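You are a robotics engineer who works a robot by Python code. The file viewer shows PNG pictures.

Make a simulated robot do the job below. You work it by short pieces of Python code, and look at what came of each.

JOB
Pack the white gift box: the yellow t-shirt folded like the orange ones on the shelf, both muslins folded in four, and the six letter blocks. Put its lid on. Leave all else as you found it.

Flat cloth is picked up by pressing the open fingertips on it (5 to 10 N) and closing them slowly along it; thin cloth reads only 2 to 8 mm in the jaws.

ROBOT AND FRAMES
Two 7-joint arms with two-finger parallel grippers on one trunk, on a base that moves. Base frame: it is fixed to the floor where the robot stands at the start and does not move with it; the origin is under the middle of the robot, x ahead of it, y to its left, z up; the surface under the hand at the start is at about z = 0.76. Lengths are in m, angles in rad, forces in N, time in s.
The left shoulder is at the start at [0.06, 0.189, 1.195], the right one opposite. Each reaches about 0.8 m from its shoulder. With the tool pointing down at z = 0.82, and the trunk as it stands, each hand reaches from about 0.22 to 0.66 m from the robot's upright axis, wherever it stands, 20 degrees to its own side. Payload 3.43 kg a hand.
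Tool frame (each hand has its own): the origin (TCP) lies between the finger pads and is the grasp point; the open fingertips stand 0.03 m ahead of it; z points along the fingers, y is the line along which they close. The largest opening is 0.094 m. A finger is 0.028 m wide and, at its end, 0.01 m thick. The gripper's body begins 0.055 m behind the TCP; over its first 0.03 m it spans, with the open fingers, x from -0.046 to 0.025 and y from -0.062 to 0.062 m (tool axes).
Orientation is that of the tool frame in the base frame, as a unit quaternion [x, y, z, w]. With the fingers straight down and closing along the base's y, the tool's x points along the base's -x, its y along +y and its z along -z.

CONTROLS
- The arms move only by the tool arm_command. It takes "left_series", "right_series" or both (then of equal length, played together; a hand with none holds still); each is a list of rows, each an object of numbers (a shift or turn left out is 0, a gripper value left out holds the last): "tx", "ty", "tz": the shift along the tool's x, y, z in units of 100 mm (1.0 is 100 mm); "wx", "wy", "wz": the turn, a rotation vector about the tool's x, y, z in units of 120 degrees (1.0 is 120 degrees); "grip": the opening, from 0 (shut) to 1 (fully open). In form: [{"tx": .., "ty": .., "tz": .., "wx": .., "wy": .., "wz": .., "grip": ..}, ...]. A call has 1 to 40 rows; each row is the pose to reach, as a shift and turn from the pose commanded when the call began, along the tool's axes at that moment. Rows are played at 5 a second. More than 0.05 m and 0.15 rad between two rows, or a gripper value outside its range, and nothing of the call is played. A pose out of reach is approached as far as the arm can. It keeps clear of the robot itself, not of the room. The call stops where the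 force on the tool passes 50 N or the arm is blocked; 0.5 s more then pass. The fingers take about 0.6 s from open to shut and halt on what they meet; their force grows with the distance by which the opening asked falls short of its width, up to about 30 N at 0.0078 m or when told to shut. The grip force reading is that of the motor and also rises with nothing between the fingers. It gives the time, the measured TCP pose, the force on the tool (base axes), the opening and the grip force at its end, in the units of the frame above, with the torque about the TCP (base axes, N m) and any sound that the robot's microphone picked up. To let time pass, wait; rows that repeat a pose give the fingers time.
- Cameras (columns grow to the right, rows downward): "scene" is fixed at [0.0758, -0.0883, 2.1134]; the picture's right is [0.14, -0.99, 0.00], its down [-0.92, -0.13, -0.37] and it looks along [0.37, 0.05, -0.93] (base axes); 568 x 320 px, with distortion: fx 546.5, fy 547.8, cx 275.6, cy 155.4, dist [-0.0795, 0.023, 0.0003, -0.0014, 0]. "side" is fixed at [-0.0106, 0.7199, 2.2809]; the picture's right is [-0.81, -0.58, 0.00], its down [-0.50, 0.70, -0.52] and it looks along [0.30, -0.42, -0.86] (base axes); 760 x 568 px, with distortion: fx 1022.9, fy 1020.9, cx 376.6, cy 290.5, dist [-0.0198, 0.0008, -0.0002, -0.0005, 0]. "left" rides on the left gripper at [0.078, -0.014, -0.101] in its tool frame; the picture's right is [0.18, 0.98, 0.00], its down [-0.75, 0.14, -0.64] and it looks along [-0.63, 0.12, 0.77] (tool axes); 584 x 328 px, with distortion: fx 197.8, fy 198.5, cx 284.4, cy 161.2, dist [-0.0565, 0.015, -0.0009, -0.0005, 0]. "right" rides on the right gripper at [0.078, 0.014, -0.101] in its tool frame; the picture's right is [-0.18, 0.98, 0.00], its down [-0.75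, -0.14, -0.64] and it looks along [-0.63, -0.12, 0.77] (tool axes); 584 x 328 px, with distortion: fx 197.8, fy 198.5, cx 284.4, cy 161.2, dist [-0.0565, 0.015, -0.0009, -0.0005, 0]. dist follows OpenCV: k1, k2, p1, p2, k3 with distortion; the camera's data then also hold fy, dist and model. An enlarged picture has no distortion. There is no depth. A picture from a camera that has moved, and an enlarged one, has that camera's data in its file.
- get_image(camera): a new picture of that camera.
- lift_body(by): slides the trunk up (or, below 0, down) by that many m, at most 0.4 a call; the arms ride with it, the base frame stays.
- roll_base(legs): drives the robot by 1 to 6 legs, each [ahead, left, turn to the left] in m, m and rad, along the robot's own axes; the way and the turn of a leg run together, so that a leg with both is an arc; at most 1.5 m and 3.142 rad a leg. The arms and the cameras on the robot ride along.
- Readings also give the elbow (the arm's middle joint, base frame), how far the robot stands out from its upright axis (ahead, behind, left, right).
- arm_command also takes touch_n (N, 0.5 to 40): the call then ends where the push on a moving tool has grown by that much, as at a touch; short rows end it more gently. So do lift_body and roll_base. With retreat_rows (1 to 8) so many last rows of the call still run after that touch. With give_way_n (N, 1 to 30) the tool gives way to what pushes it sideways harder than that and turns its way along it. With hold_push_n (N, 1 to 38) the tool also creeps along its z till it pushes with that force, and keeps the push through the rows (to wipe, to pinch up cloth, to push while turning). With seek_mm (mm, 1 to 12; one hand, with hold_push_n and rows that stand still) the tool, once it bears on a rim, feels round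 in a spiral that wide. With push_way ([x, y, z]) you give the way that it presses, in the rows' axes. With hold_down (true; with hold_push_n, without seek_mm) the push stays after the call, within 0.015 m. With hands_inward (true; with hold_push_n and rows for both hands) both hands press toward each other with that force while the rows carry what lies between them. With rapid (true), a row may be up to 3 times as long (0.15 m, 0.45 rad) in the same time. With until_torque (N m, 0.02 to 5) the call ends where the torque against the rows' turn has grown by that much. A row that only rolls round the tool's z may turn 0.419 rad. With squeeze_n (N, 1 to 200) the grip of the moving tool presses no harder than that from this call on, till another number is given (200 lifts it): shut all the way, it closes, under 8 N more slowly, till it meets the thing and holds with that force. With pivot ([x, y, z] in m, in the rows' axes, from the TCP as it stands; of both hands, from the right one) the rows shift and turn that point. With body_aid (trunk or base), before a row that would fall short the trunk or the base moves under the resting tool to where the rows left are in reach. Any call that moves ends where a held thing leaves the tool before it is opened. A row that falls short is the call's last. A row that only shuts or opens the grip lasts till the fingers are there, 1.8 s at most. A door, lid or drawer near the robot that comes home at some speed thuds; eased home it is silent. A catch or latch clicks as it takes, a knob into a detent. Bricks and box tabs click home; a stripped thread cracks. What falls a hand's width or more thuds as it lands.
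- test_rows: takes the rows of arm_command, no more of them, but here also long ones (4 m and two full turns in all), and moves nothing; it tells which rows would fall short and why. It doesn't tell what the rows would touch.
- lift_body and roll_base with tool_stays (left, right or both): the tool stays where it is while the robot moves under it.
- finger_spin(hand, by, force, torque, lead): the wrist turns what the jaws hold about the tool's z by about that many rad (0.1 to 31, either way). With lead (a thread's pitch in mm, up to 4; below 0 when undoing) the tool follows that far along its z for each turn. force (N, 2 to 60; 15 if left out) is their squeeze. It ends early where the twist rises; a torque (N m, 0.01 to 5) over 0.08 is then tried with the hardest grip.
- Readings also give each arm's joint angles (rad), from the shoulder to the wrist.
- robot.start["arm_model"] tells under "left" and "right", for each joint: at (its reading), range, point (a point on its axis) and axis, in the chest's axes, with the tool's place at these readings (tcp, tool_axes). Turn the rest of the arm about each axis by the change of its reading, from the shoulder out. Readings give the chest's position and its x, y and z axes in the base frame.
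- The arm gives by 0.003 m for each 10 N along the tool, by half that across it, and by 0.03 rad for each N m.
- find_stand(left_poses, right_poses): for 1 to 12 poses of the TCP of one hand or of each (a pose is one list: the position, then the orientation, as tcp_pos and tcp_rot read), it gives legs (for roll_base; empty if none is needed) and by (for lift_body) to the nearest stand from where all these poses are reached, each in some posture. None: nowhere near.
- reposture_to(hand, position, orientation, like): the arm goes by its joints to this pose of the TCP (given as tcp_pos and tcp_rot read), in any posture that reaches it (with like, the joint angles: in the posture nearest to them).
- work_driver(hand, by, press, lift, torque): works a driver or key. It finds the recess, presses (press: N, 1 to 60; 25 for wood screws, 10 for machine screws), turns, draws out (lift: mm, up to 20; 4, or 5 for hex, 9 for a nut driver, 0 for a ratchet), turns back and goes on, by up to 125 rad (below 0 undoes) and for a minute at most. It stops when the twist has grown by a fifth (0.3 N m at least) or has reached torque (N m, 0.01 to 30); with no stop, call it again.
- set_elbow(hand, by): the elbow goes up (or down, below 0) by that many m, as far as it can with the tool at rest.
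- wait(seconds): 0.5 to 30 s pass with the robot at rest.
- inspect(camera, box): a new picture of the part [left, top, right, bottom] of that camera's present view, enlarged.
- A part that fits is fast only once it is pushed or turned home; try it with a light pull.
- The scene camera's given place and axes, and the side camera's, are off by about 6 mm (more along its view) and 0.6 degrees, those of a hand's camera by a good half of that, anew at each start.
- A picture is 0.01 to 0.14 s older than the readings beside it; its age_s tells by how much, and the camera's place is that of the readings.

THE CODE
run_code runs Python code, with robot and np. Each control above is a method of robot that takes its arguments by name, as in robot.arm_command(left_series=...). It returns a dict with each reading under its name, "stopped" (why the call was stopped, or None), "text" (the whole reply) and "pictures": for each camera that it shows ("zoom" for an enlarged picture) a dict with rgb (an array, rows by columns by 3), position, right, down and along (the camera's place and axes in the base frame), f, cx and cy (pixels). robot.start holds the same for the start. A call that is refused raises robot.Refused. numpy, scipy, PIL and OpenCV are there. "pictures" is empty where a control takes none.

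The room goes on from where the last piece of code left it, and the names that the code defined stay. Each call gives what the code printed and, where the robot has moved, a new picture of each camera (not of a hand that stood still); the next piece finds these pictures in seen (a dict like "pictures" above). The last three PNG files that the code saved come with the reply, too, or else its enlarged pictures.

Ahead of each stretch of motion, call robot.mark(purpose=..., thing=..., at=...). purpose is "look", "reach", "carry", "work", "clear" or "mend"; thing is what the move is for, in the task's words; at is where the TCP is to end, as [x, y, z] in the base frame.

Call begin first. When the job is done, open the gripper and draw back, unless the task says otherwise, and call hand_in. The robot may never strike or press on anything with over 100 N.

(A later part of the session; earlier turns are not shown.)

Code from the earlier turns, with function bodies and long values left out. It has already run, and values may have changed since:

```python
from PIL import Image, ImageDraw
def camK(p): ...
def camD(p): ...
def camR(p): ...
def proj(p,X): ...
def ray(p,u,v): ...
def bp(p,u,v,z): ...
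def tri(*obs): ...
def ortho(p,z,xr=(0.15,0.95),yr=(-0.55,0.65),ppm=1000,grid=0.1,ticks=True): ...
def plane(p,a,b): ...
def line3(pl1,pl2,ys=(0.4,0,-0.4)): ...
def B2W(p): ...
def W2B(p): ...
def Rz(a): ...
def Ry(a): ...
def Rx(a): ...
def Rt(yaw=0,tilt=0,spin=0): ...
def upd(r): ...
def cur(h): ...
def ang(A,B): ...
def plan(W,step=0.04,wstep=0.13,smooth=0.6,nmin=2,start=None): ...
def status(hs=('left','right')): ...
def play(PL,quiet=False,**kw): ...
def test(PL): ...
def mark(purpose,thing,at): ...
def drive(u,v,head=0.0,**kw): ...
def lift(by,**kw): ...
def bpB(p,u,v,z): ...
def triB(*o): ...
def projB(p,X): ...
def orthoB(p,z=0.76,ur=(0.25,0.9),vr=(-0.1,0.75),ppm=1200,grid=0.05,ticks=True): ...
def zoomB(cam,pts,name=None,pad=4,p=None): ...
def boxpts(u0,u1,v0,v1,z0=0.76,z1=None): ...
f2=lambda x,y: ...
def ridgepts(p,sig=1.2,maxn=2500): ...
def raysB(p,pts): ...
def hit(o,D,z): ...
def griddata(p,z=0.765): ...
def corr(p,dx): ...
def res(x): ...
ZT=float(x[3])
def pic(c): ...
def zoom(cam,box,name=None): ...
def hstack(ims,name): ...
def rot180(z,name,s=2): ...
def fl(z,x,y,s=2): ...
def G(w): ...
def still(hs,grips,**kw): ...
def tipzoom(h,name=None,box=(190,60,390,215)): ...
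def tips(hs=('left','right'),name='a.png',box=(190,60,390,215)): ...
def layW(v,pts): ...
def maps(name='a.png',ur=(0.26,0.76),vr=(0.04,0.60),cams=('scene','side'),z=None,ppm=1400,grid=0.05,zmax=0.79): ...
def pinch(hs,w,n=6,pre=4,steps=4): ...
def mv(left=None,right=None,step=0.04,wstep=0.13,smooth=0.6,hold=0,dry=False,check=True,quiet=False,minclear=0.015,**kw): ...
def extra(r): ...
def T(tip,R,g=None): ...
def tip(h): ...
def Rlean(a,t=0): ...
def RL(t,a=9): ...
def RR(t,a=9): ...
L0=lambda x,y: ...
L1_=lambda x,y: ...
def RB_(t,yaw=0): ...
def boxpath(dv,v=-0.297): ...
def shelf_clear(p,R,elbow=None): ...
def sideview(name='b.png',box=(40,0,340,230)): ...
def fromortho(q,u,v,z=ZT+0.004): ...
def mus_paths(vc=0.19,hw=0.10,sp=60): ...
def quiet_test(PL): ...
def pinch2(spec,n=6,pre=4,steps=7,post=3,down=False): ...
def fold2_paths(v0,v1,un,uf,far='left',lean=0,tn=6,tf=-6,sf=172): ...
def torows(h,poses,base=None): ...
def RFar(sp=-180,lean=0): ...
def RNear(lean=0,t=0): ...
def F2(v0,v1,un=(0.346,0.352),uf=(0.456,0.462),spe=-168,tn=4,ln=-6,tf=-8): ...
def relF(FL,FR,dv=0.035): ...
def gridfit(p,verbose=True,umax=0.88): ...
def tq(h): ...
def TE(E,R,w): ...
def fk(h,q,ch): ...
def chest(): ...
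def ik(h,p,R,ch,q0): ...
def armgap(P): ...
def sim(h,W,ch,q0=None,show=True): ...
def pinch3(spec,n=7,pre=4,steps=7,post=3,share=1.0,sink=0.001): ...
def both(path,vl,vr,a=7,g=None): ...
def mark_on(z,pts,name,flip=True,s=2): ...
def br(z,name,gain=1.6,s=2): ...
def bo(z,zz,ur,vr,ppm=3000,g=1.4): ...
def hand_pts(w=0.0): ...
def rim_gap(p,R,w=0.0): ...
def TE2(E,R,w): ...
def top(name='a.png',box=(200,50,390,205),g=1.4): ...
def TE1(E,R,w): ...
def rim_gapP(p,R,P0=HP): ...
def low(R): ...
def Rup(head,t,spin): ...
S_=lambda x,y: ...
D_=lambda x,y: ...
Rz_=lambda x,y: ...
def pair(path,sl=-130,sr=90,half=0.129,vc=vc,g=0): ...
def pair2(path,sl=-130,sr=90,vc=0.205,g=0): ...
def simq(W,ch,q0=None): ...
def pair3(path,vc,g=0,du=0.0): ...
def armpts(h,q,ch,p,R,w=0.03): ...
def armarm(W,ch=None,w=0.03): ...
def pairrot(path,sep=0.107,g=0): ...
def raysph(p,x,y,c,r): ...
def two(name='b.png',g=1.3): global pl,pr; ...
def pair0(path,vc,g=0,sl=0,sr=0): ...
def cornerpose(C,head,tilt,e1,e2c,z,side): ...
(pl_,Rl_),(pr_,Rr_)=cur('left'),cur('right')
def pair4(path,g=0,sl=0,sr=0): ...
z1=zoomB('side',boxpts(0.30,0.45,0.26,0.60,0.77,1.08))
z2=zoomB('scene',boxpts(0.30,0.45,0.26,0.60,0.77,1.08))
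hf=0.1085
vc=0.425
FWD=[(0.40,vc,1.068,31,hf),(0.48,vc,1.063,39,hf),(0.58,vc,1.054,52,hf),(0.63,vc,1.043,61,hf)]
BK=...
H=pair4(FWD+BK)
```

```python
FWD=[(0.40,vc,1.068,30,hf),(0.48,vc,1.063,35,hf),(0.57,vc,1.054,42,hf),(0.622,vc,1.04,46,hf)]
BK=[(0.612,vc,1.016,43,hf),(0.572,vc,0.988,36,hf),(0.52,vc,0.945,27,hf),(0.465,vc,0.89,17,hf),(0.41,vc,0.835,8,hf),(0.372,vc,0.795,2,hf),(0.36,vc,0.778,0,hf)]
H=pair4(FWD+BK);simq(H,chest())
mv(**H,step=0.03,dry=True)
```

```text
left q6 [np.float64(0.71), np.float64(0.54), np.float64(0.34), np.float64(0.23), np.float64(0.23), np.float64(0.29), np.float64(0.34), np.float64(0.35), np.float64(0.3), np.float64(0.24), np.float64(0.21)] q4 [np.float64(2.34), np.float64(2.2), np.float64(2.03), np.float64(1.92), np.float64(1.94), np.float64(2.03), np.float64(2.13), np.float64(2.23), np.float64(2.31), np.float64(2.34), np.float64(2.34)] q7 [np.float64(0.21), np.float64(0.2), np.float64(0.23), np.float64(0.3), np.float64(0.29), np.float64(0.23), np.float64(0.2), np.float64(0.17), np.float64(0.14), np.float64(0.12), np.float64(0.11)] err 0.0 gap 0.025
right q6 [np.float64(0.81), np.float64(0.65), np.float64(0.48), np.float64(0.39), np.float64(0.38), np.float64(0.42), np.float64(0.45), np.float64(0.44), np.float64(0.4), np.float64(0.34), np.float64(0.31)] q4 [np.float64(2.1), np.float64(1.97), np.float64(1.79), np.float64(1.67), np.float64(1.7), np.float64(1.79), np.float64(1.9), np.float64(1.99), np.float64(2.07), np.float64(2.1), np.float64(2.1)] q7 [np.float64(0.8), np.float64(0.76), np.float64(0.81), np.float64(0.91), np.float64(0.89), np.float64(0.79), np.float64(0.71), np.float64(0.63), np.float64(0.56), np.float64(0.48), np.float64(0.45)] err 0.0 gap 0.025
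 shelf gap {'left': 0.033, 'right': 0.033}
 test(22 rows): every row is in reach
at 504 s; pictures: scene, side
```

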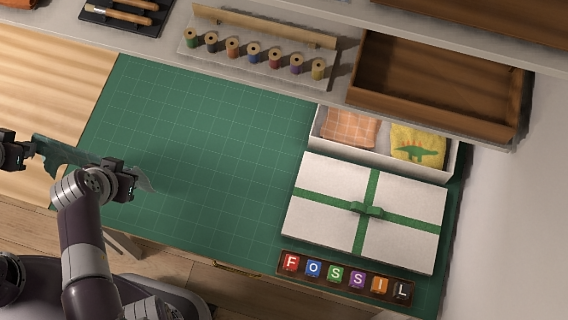

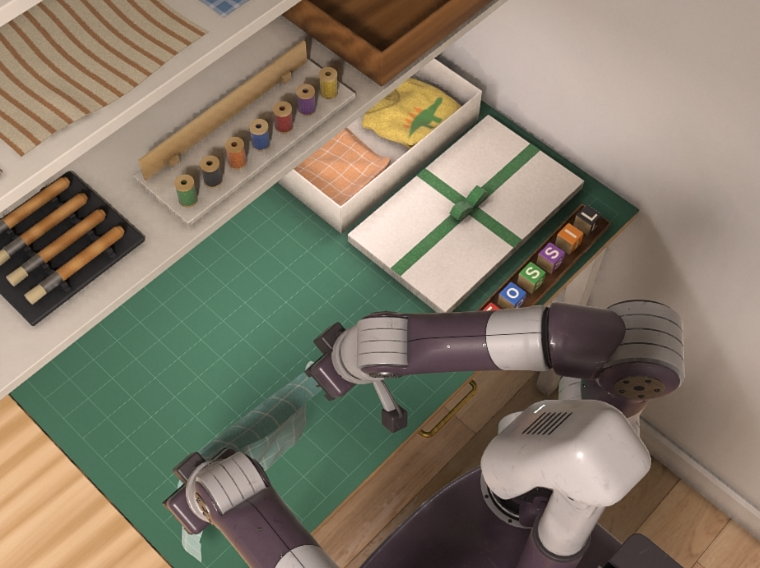

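```python
H=pair4(FWD)
mv(**H,step=0.03)
z1=zoomB('side',boxpts(0.55,0.68,0.26,0.60,0.77,1.05));z2=zoomB('scene',boxpts(0.55,0.68,0.26,0.60,0.77,1.05))
hstack([Image.fromarray(z['rgb']) for z in(z1,z2)],'a.png')
two()
```

```text
shelf gap {'left': 0.025, 'right': 0.025}
 test(10 rows): every row is in reach
 extra: {'stops so far': 1}
 left: p [0.6011 0.5357 1.061 ] z [ 0.72  0.   -0.7 ] y [0.   1.   0.01] w 0.0022 gf 30.3 F [-0.4 -4.8  0.3] elb [0.203 0.555 1.314] q [-0.08, 0.262, -0.007, 1.854, -0.258, 0.241, 0.3]
 right: p [0.6004 0.3148 1.0603] z [ 0.72 -0.   -0.69] y [ 0.  1. -0.] w 0.0019 gf 29.5 F [-0.1  4.3  0.4] elb [0.213 0.23  1.308] q [-0.342, 0.333, -0.035, 1.794, -0.752, 0.368, 0.96]
 t 506.0 chest [0.031 0.375 1.016] stopped None
at 510 s; pictures: scene, right, left, side, a.png, b.png
```

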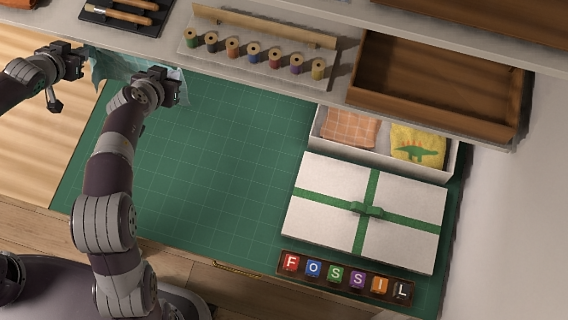

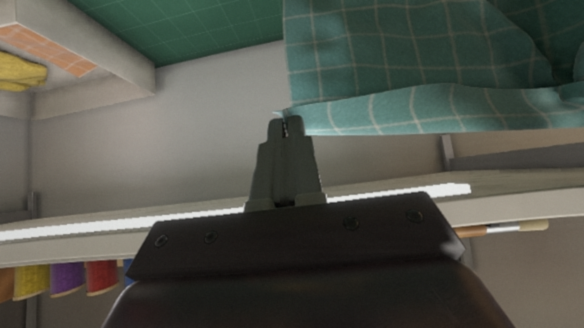

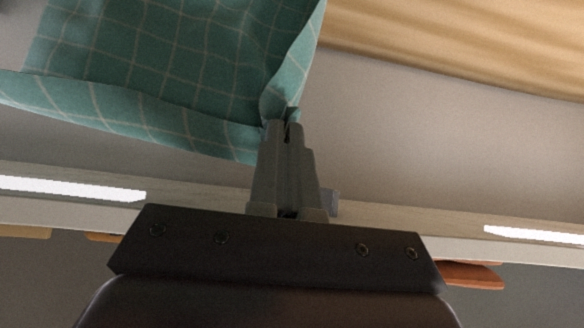

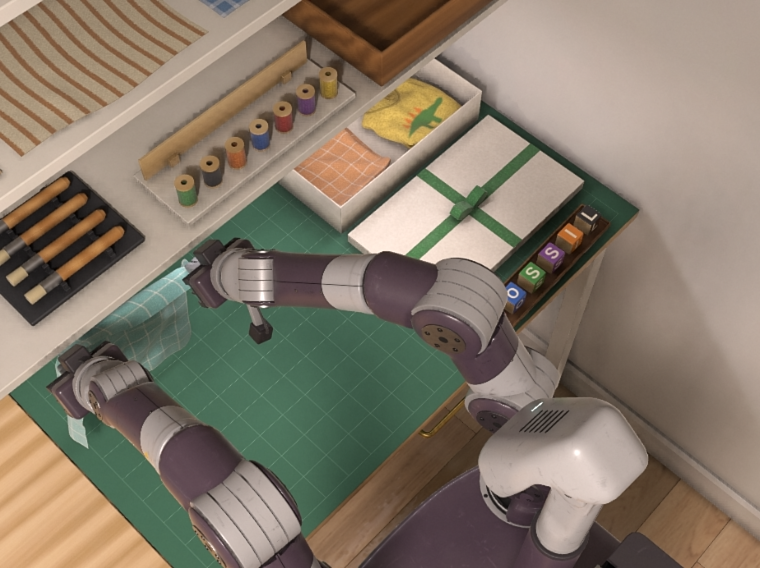

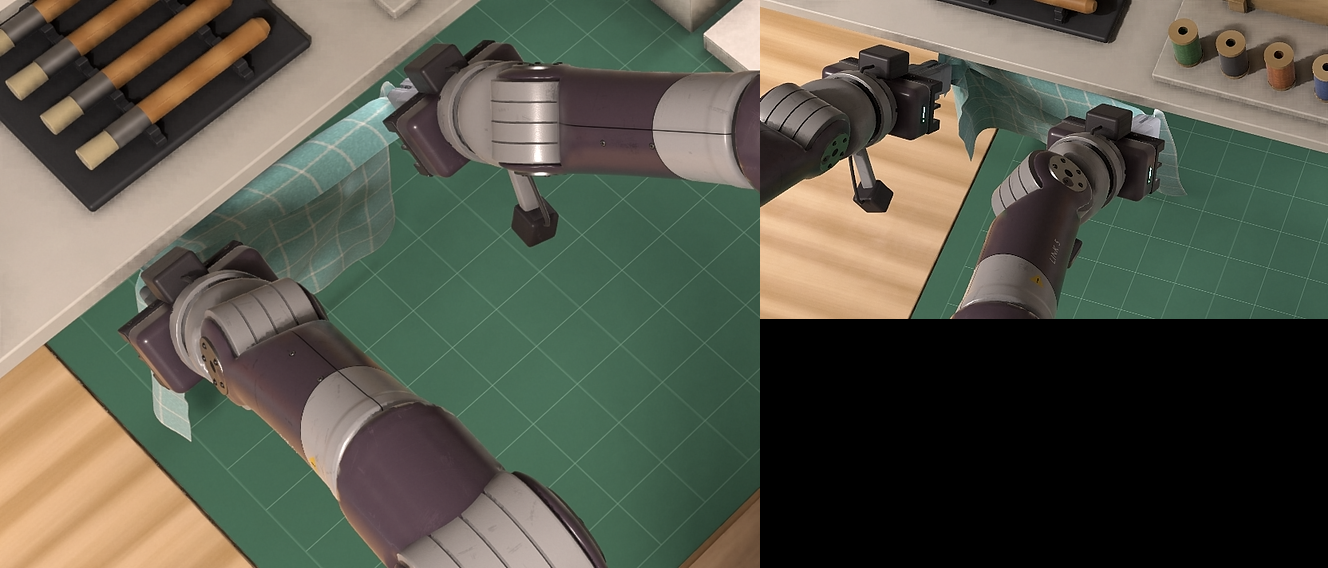

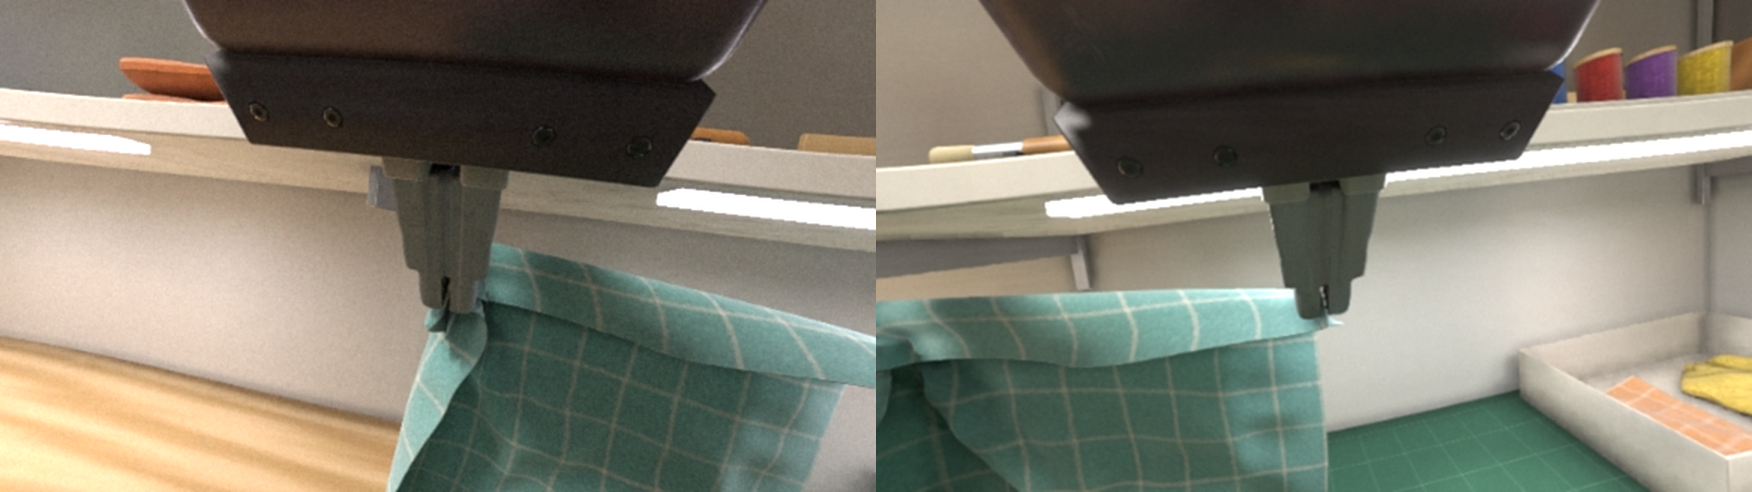

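```python
def pair5(path,g=0):
    "path: (u,vc,z,tilt,half,spin[,g])"
    f=lambda w,s:T((w[0],w[1]+s*w[4],w[2]),Rt(0,w[3],-s*w[5]),w[6] if len(w)>6 else g)
    return dict(left=[f(w,1) for w in path],right=[f(w,-1) for w in path])
H=pair5([(0.612,vc,1.042,46,0.108,30),(0.61,vc,1.042,46,0.111,65)]);simq(H,chest())
mv(**H,step=0.03,wstep=0.14)
z1=zoomB('side',boxpts(0.55,0.68,0.26,0.60,0.77,1.05));z2=zoomB('scene',boxpts(0.55,0.68,0.26,0.60,0.77,1.05))
hstack([Image.fromarray(z['rgb']) for z in(z1,z2)],'a.png')
two()
```

```text
left q6 [np.float64(0.23), np.float64(0.22)] q4 [np.float64(1.9), np.float64(1.92)] q7 [np.float64(-0.2), np.float64(-0.83)] err 0.0 gap 0.017
right q6 [np.float64(0.37), np.float64(0.36)] q4 [np.float64(1.83), np.float64(1.86)] q7 [np.float64(0.45), np.float64(-0.16)] err 0.0 gap 0.017
 shelf gap {'left': 0.015, 'right': 0.015}
 test(10 rows): every row is in reach
 extra: {'stops so far': 1}
 left: p [0.5898 0.5378 1.0628] z [ 0.72  0.01 -0.69] y [0.62 0.43 0.65] w 0.0019 gf 29.9 F [ 0.2 -1.9  0.6] elb [0.193 0.555 1.318] q [-0.08, 0.243, -0.038, 1.92, -0.288, 0.22, -0.794]
 right: p [0.5899 0.3129 1.0628] z [ 0.72 -0.01 -0.7 ] y [-0.63  0.42 -0.65] w 0.0019 gf 30.0 F [-0.1  1.7 -0.3] elb [0.205 0.228 1.312] q [-0.349, 0.323, -0.075, 1.848, -0.771, 0.379, -0.148]
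 t 512.3 chest [0.031 0.375 1.016] stopped None
at 513 s; pictures: scene, right, left, side, a.png, b.png
```

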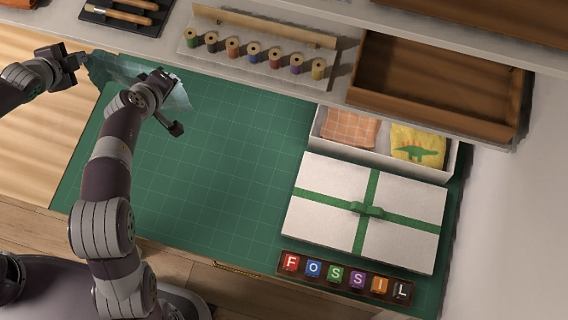

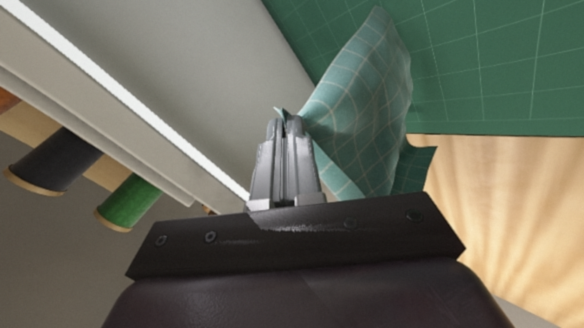

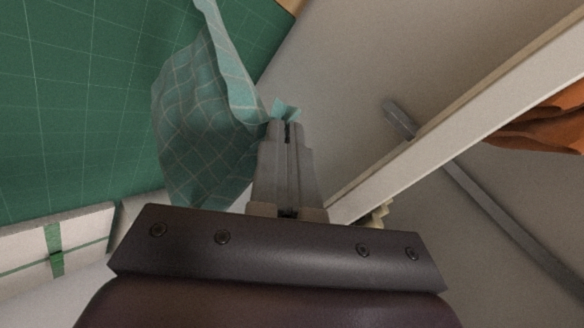

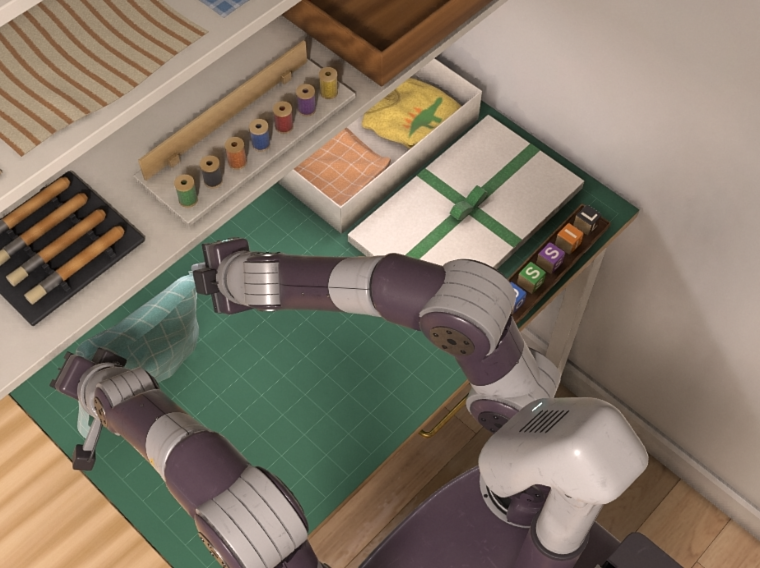

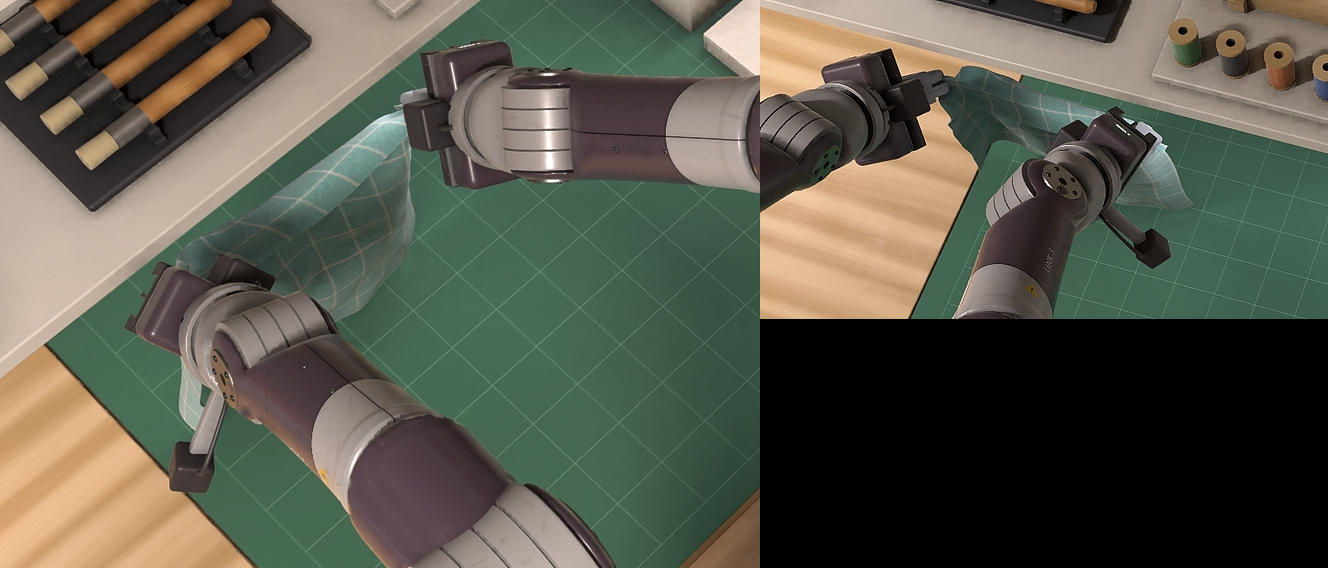

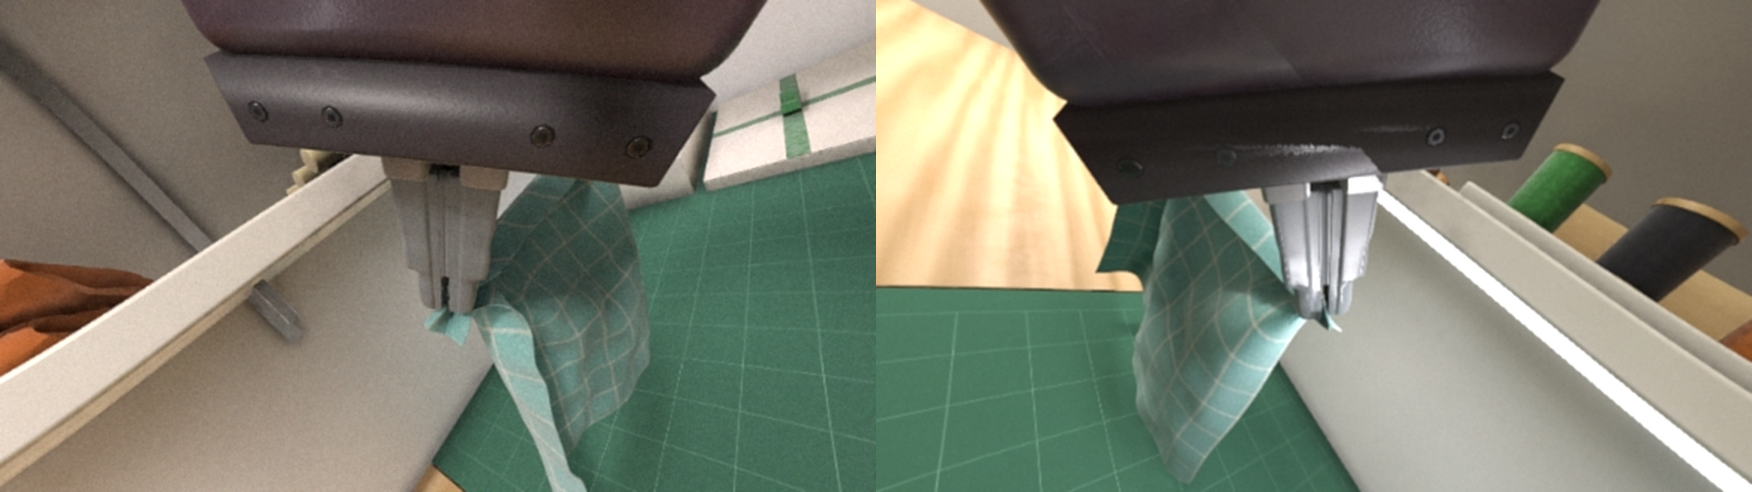

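```python
hf=0.1105
BK=[(0.602,0.425,1.018,43,hf,65),(0.568,0.42,0.988,36,hf,68),(0.52,0.40,0.945,27,hf,72),(0.467,0.378,0.89,17,hf,76),(0.415,0.37,0.835,8,hf,80),(0.378,0.37,0.797,2,hf,82),(0.365,0.37,0.781,0,hf,82)]
H=pair5(BK);simq(H,chest())
mark('work','teal muslin',(0.365,0.37,0.81))
mv(**H,step=0.025,minclear=0.012)
o=maps('a.png',ur=(0.28,0.68),vr=(0.18,0.60),ppm=1600,zmax=0.80)
two()
```

```text
left q6 [np.float64(0.22), np.float64(0.29), np.float64(0.35), np.float64(0.37), np.float64(0.34), np.float64(0.29), np.float64(0.26)] q4 [np.float64(1.94), np.float64(2.0), np.float64(2.08), np.float64(2.15), np.float64(2.21), np.float64(2.24), np.float64(2.25)] q7 [np.float64(-0.84), np.float64(-0.92), np.float64(-0.91), np.float64(-0.92), np.float64(-1.02), np.float64(-1.11), np.float64(-1.14)] err 0.0 gap 0.019
right q6 [np.float64(0.36), np.float64(0.39), np.float64(0.39), np.float64(0.37), np.float64(0.32), np.float64(0.27), np.float64(0.24)] q4 [np.float64(1.87), np.float64(1.94), np.float64(2.06), np.float64(2.18), np.float64(2.25), np.float64(2.28), np.float64(2.29)] q7 [np.float64(-0.18), np.float64(-0.38), np.float64(-0.64), np.float64(-0.89), np.float64(-1.05), np.float64(-1.14), np.float64(-1.17)] err 0.0 gap 0.019
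 shelf gap {'left': 0.018, 'right': 0.017}
 test(15 rows): every row is in reach
 extra: {'stops so far': 1}
 left: p [0.3643 0.4805 0.8112] z [ 0.01  0.   -1.  ] y [0.99 0.14 0.01] w 0.0019 gf 30.0 F [ 0.4 -1.1  0.7] elb [0.264 0.51  1.27 ] q [-0.297, 0.389, 0.251, 2.243, -0.009, 0.255, -1.122]
 right: p [0.365  0.2586 0.8108] z [ 0.  0. -1.] y [-0.99  0.14  0.  ] w 0.0019 gf 30.1 F [ 0.1  0.7 -0.3] elb [0.268 0.233 1.271] q [-0.258, 0.419, 0.195, 2.283, -0.002, 0.244, -1.171]
 t 516.6 chest [0.031 0.375 1.016] stopped None
at 517 s; pictures: scene, right, left, side, a.png, b.png
```

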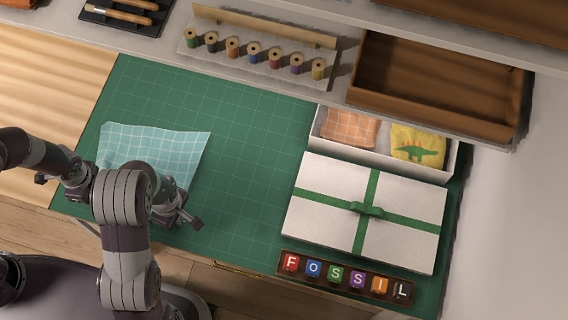

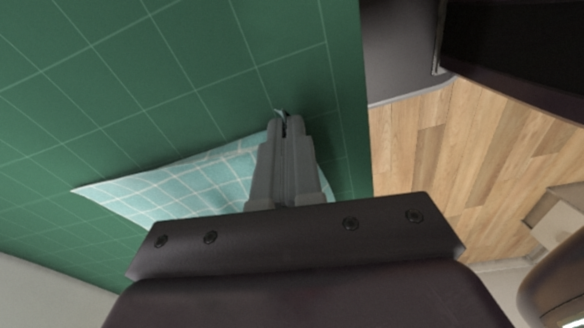

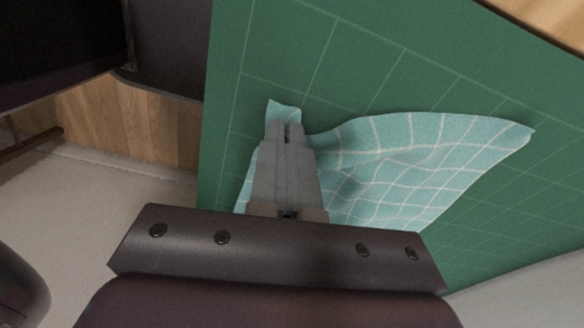

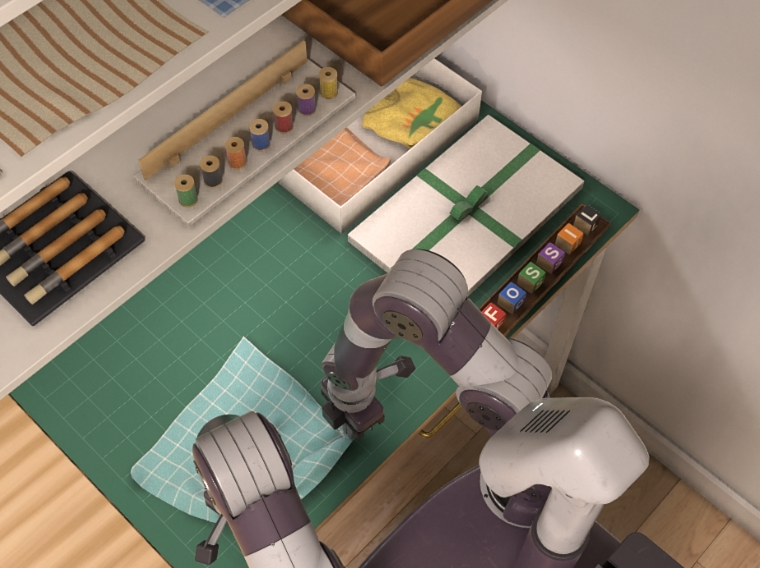

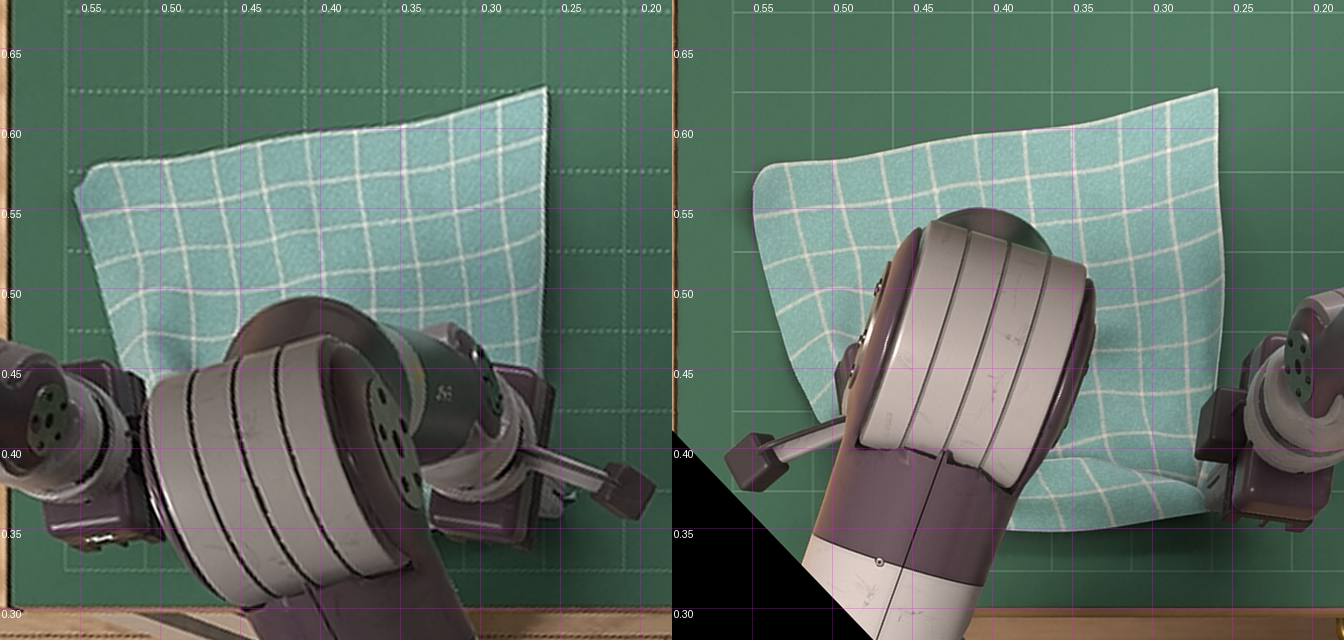

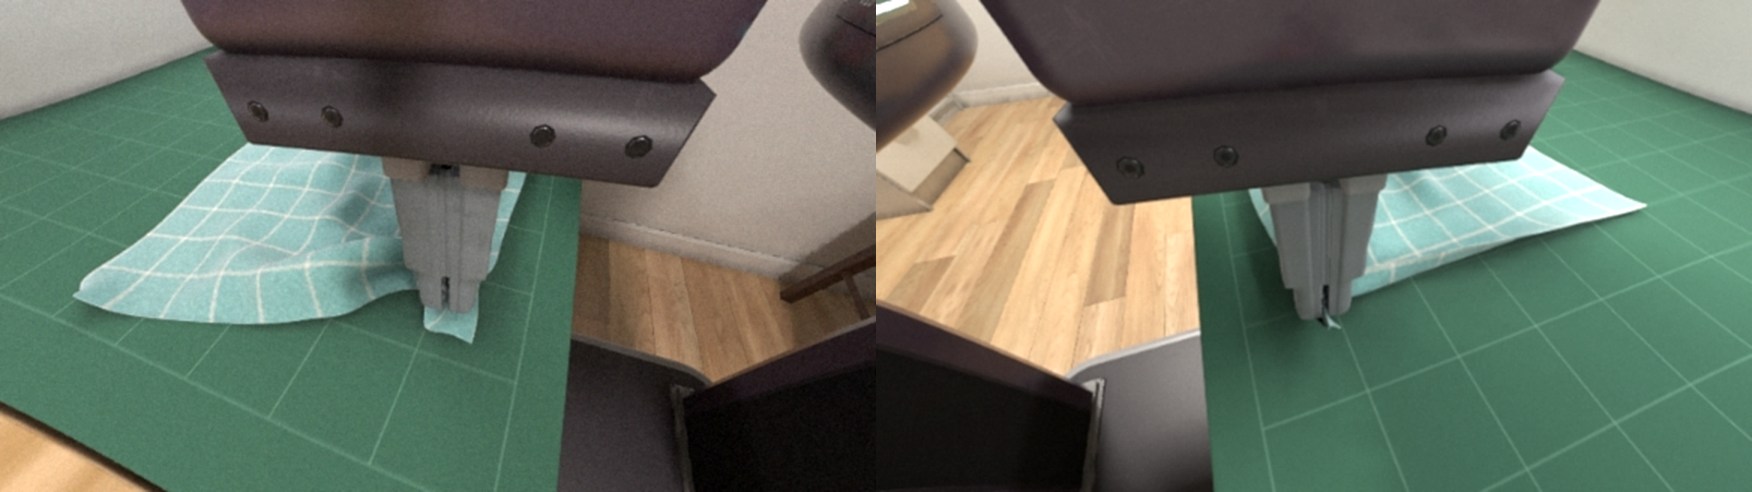

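```python
w=0.046
L=[T((0.362,0.482,0.774),Rt(0,0,-82),G(0.014)),T((0.338,0.497,0.773),Rt(0,-2,-82),G(0.018)),T((0.345,0.503,0.805),Rt(0,0,-82),G(0.028)),T((0.40,0.505,0.81),Rt(0,0,-80),G(0.042)),T((0.428,0.502,0.80),Rt(0,0,-78),G(w))]
R_=[T((0.362,0.257,0.773),Rt(0,0,82),G(0.014)),T((0.338,0.245,0.772),Rt(0,-2,82),G(0.018)),T((0.35,0.247,0.803),Rt(0,0,84),G(0.028)),T((0.425,0.265,0.81),Rt(0,0,90),G(0.042)),T((0.466,0.276,0.797),Rt(0,0,93),G(w))]
W=dict(left=L,right=R_);simq(W,chest())
mark('reach','teal muslin',(0.447,0.39,0.795))
mv(**W,step=0.018,smooth=0.4)
o=maps('a.png',ur=(0.28,0.66),vr=(0.18,0.60),ppm=1600,zmax=0.80)
pl=pic('left');pr=pic('right')
hstack([bo(pl,ZT+0.002,(0.28,0.62),(0.38,0.58),2200,1.1),bo(pr,ZT+0.002,(0.28,0.64),(0.20,0.40),2200,1.1)],'b.png')
```

```text
left q6 [np.float64(0.23), np.float64(0.22), np.float64(0.29), np.float64(0.42), np.float64(0.45)] q4 [np.float64(2.23), np.float64(2.3), np.float64(2.33), np.float64(2.15), np.float64(2.05)] q7 [np.float64(-1.15), np.float64(-1.22), np.float64(-1.2), np.float64(-1.21), np.float64(-1.18)] err 0.0 gap 0.163
right q6 [np.float64(0.21), np.float64(0.2), np.float64(0.28), np.float64(0.47), np.float64(0.54)] q4 [np.float64(2.28), np.float64(2.34), np.float64(2.35), np.float64(2.08), np.float64(1.92)] q7 [np.float64(-1.18), np.float64(-1.24), np.float64(-1.23), np.float64(-1.34), np.float64(-1.39)] err 0.0 gap 0.128
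 shelf gap {'left': 0.163, 'right': 0.128}
 test(12 rows): every row is in reach
 extra: {'stops so far': 1}
 left: p [0.4288 0.5021 0.8292] z [-0.01 -0.01 -1.  ] y [ 0.98  0.21 -0.01] w 0.0449 gf 0.1 F [0.  0.4 0.8] elb [0.281 0.529 1.263] q [-0.178, 0.473, 0.173, 2.042, 0.014, 0.459, -1.199]
 right: p [0.4658 0.2759 0.8271] z [-0.  0. -1.] y [-1.   -0.05  0.  ] w 0.0449 gf 0.2 F [-0.2 -0.8 -0.2] elb [0.3   0.236 1.248] q [-0.232, 0.599, 0.086, 1.92, 0.007, 0.532, -1.393]
 t 519.5 chest [0.031 0.375 1.016] stopped None
at 519 s; pictures: scene, right, left, side, a.png, b.png
```

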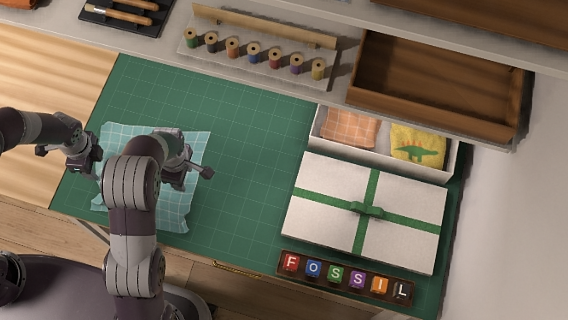

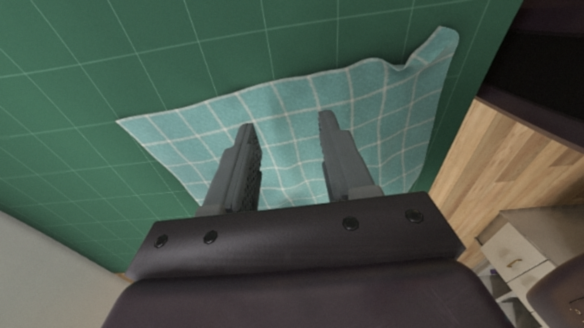

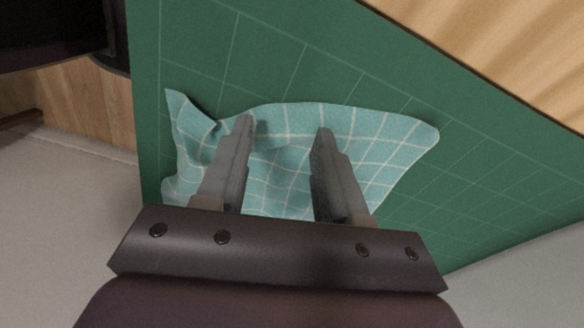

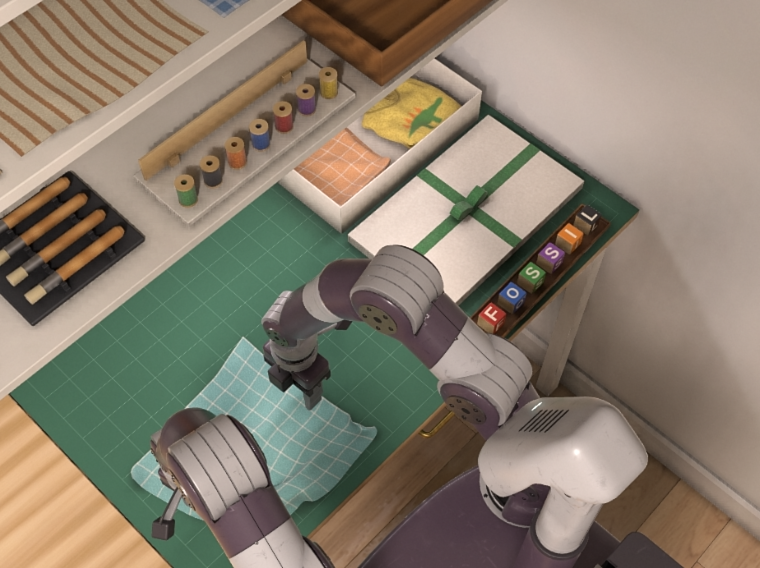

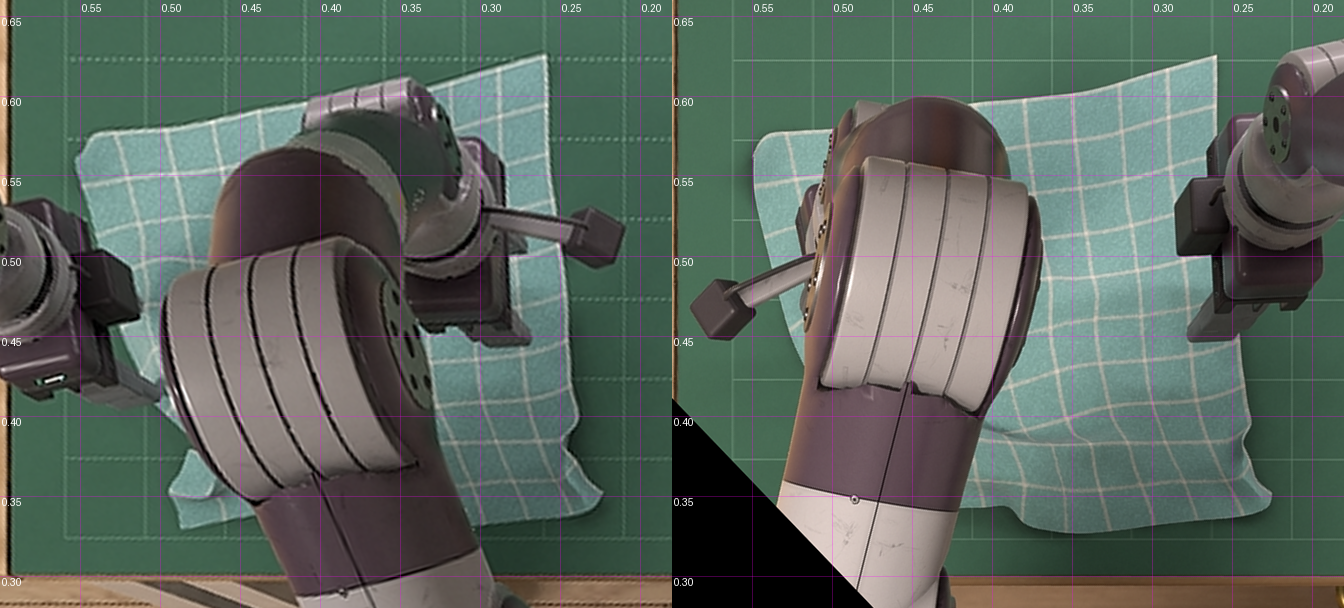

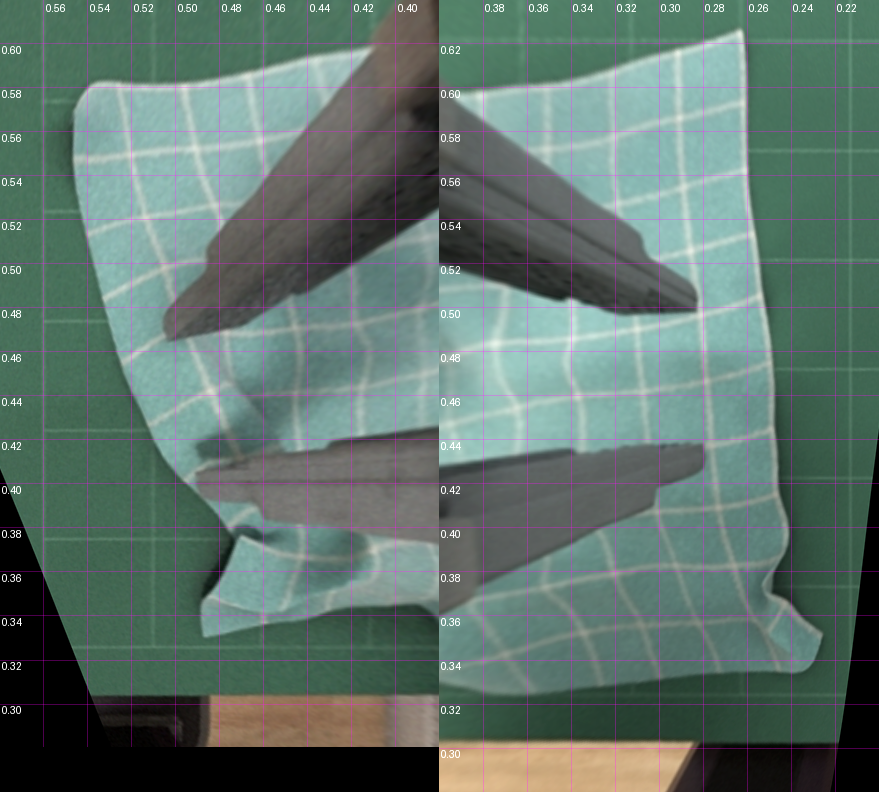

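```python
mv(left=[T((0.432,0.500,0.785),Rt(0,0,-68),G(w)),T((0.433,0.499,0.767),Rt(0,0,-66),G(w))],right=[T((0.471,0.268,0.783),Rt(0,0,95),G(w)),T((0.472,0.267,0.767),Rt(0,0,95),G(w))],step=0.02,quiet=True)
pinch2({'left':(w,None),'right':(w,None)},n=6,pre=3,post=3)
tips()
```

```text
shelf gap {'left': 0.162, 'right': 0.129}
 test(4 rows): every row is in reach
 extra: {'stops so far': 1}
 extra: {'left_mean force': [0.32, 0.75, 4.73], 'right_mean force': [0.05, -0.65, 4.66], 'stops so far': 1}
 left: p [0.4326 0.4989 0.7923] z [ 0.  0. -1.] y [0.91 0.41 0.  ] w 0.0022 gf 29.8 F [0.9 1.5 5.2] elb [0.305 0.522 1.239] q [-0.192, 0.562, 0.22, 2.0, -0.012, 0.36, -0.951]
 right: p [0.4726 0.2668 0.7915] z [-0.   -0.01 -1.  ] y [-1.   -0.09  0.  ] w 0.0019 gf 30.1 F [-0.6 -1.   7.4] elb [0.323 0.236 1.224] q [-0.209, 0.686, 0.12, 1.873, -0.014, 0.464, -1.435]
 t 523.7 chest [0.03  0.374 1.015] stopped None
 tips {'left': array([0.4326, 0.499 , 0.7623]), 'right': array([0.4726, 0.2665, 0.7615])}
at 524 s; pictures: scene, right, left, side, a.png
```

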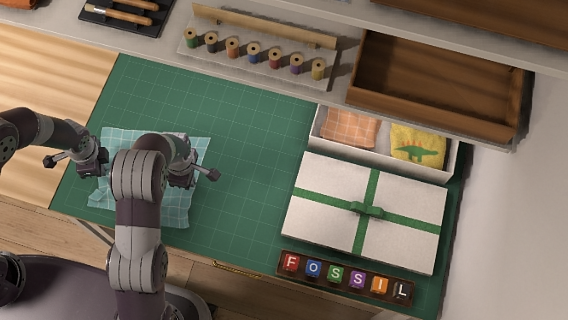

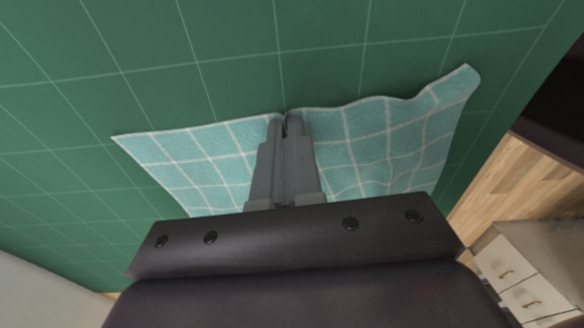

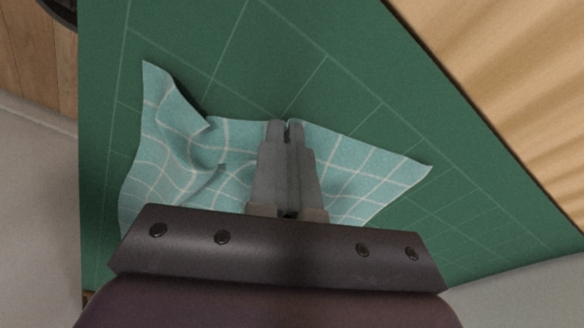

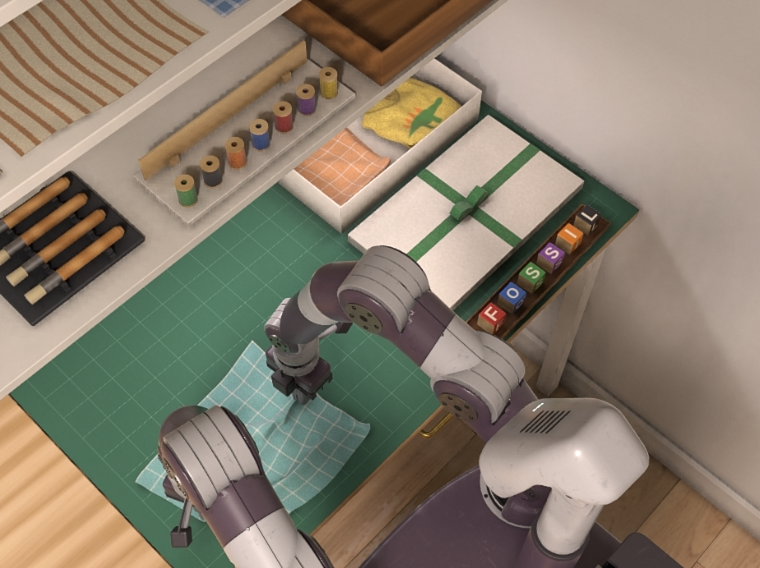

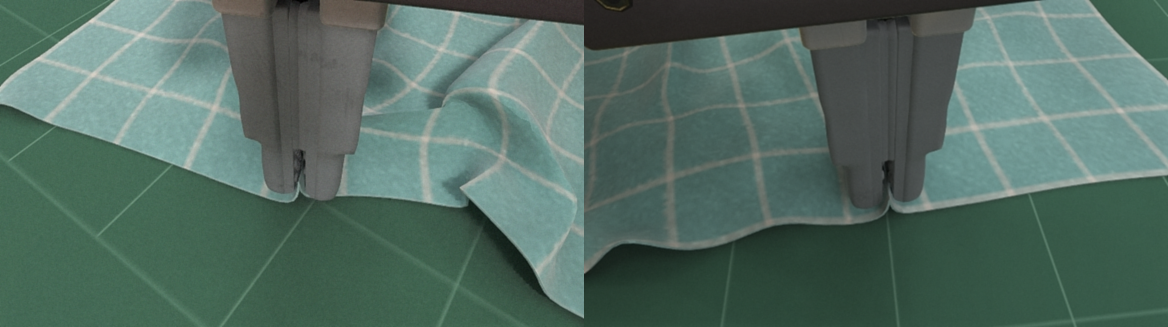

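```python
L=[T((0.436,0.503,0.80),Rt(0,2,-72),0),T((0.448,0.514,0.86),Rt(0,8,-80),0),T((0.475,0.532,0.908),Rt(0,13,-87),0),T((0.525,0.554,0.916),Rt(0,18,-90),0)]
R_=[T((0.472,0.263,0.80),Rt(0,2,96),0),T((0.475,0.264,0.86),Rt(0,8,94),0),T((0.487,0.276,0.908),Rt(0,13,92),0),T((0.525,0.296,0.916),Rt(0,18,90),0)]
W=dict(left=L,right=R_);simq(W,chest())
mark('work','teal muslin',(0.383,0.425,0.806))
mv(**W,step=0.025)
z1=zoomB('side',boxpts(0.45,0.60,0.26,0.60,0.77,0.92));z2=zoomB('scene',boxpts(0.45,0.60,0.26,0.60,0.77,0.92))
hstack([Image.fromarray(z['rgb']) for z in(z1,z2)],'a.png')
tips(name='b.png',box=(190,30,390,180))
```

```text
left q6 [np.float64(0.42), np.float64(0.47), np.float64(0.54), np.float64(0.5)] q4 [np.float64(2.04), np.float64(2.09), np.float64(2.05), np.float64(1.94)] q7 [np.float64(-1.07), np.float64(-1.21), np.float64(-1.39), np.float64(-1.53)] err 0.0 gap 0.082
right q6 [np.float64(0.5), np.float64(0.52), np.float64(0.57), np.float64(0.54)] q4 [np.float64(1.92), np.float64(2.0), np.float64(2.0), np.float64(1.91)] q7 [np.float64(-1.46), np.float64(-1.37), np.float64(-1.27), np.float64(-1.14)] err 0.0 gap 0.082
 shelf gap {'left': 0.082, 'right': 0.082}
 test(10 rows): every row is in reach
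 extra: {'stops so far': 1}
 left: p [0.5159 0.5539 0.9434] z [ 0.31  0.   -0.95] y [0.95 0.   0.31] w 0.0019 gf 29.8 F [ 0.1 -2.7  0.6] elb [0.23 0.56 1.3 ] q [-0.031, 0.319, 0.07, 1.943, -0.024, 0.494, -1.522]
 right: p [0.5149 0.2969 0.9432] z [ 0.31  0.01 -0.95] y [-0.95 -0.   -0.31] w 0.0019 gf 30.4 F [-0.3  2.  -0.6] elb [0.236 0.23  1.296] q [-0.293, 0.38, 0.021, 1.909, -0.169, 0.531, -1.145]
 t 526.2 chest [0.031 0.375 1.015] stopped None
at 528 s; pictures: scene, right, left, side, a.png, b.png
```

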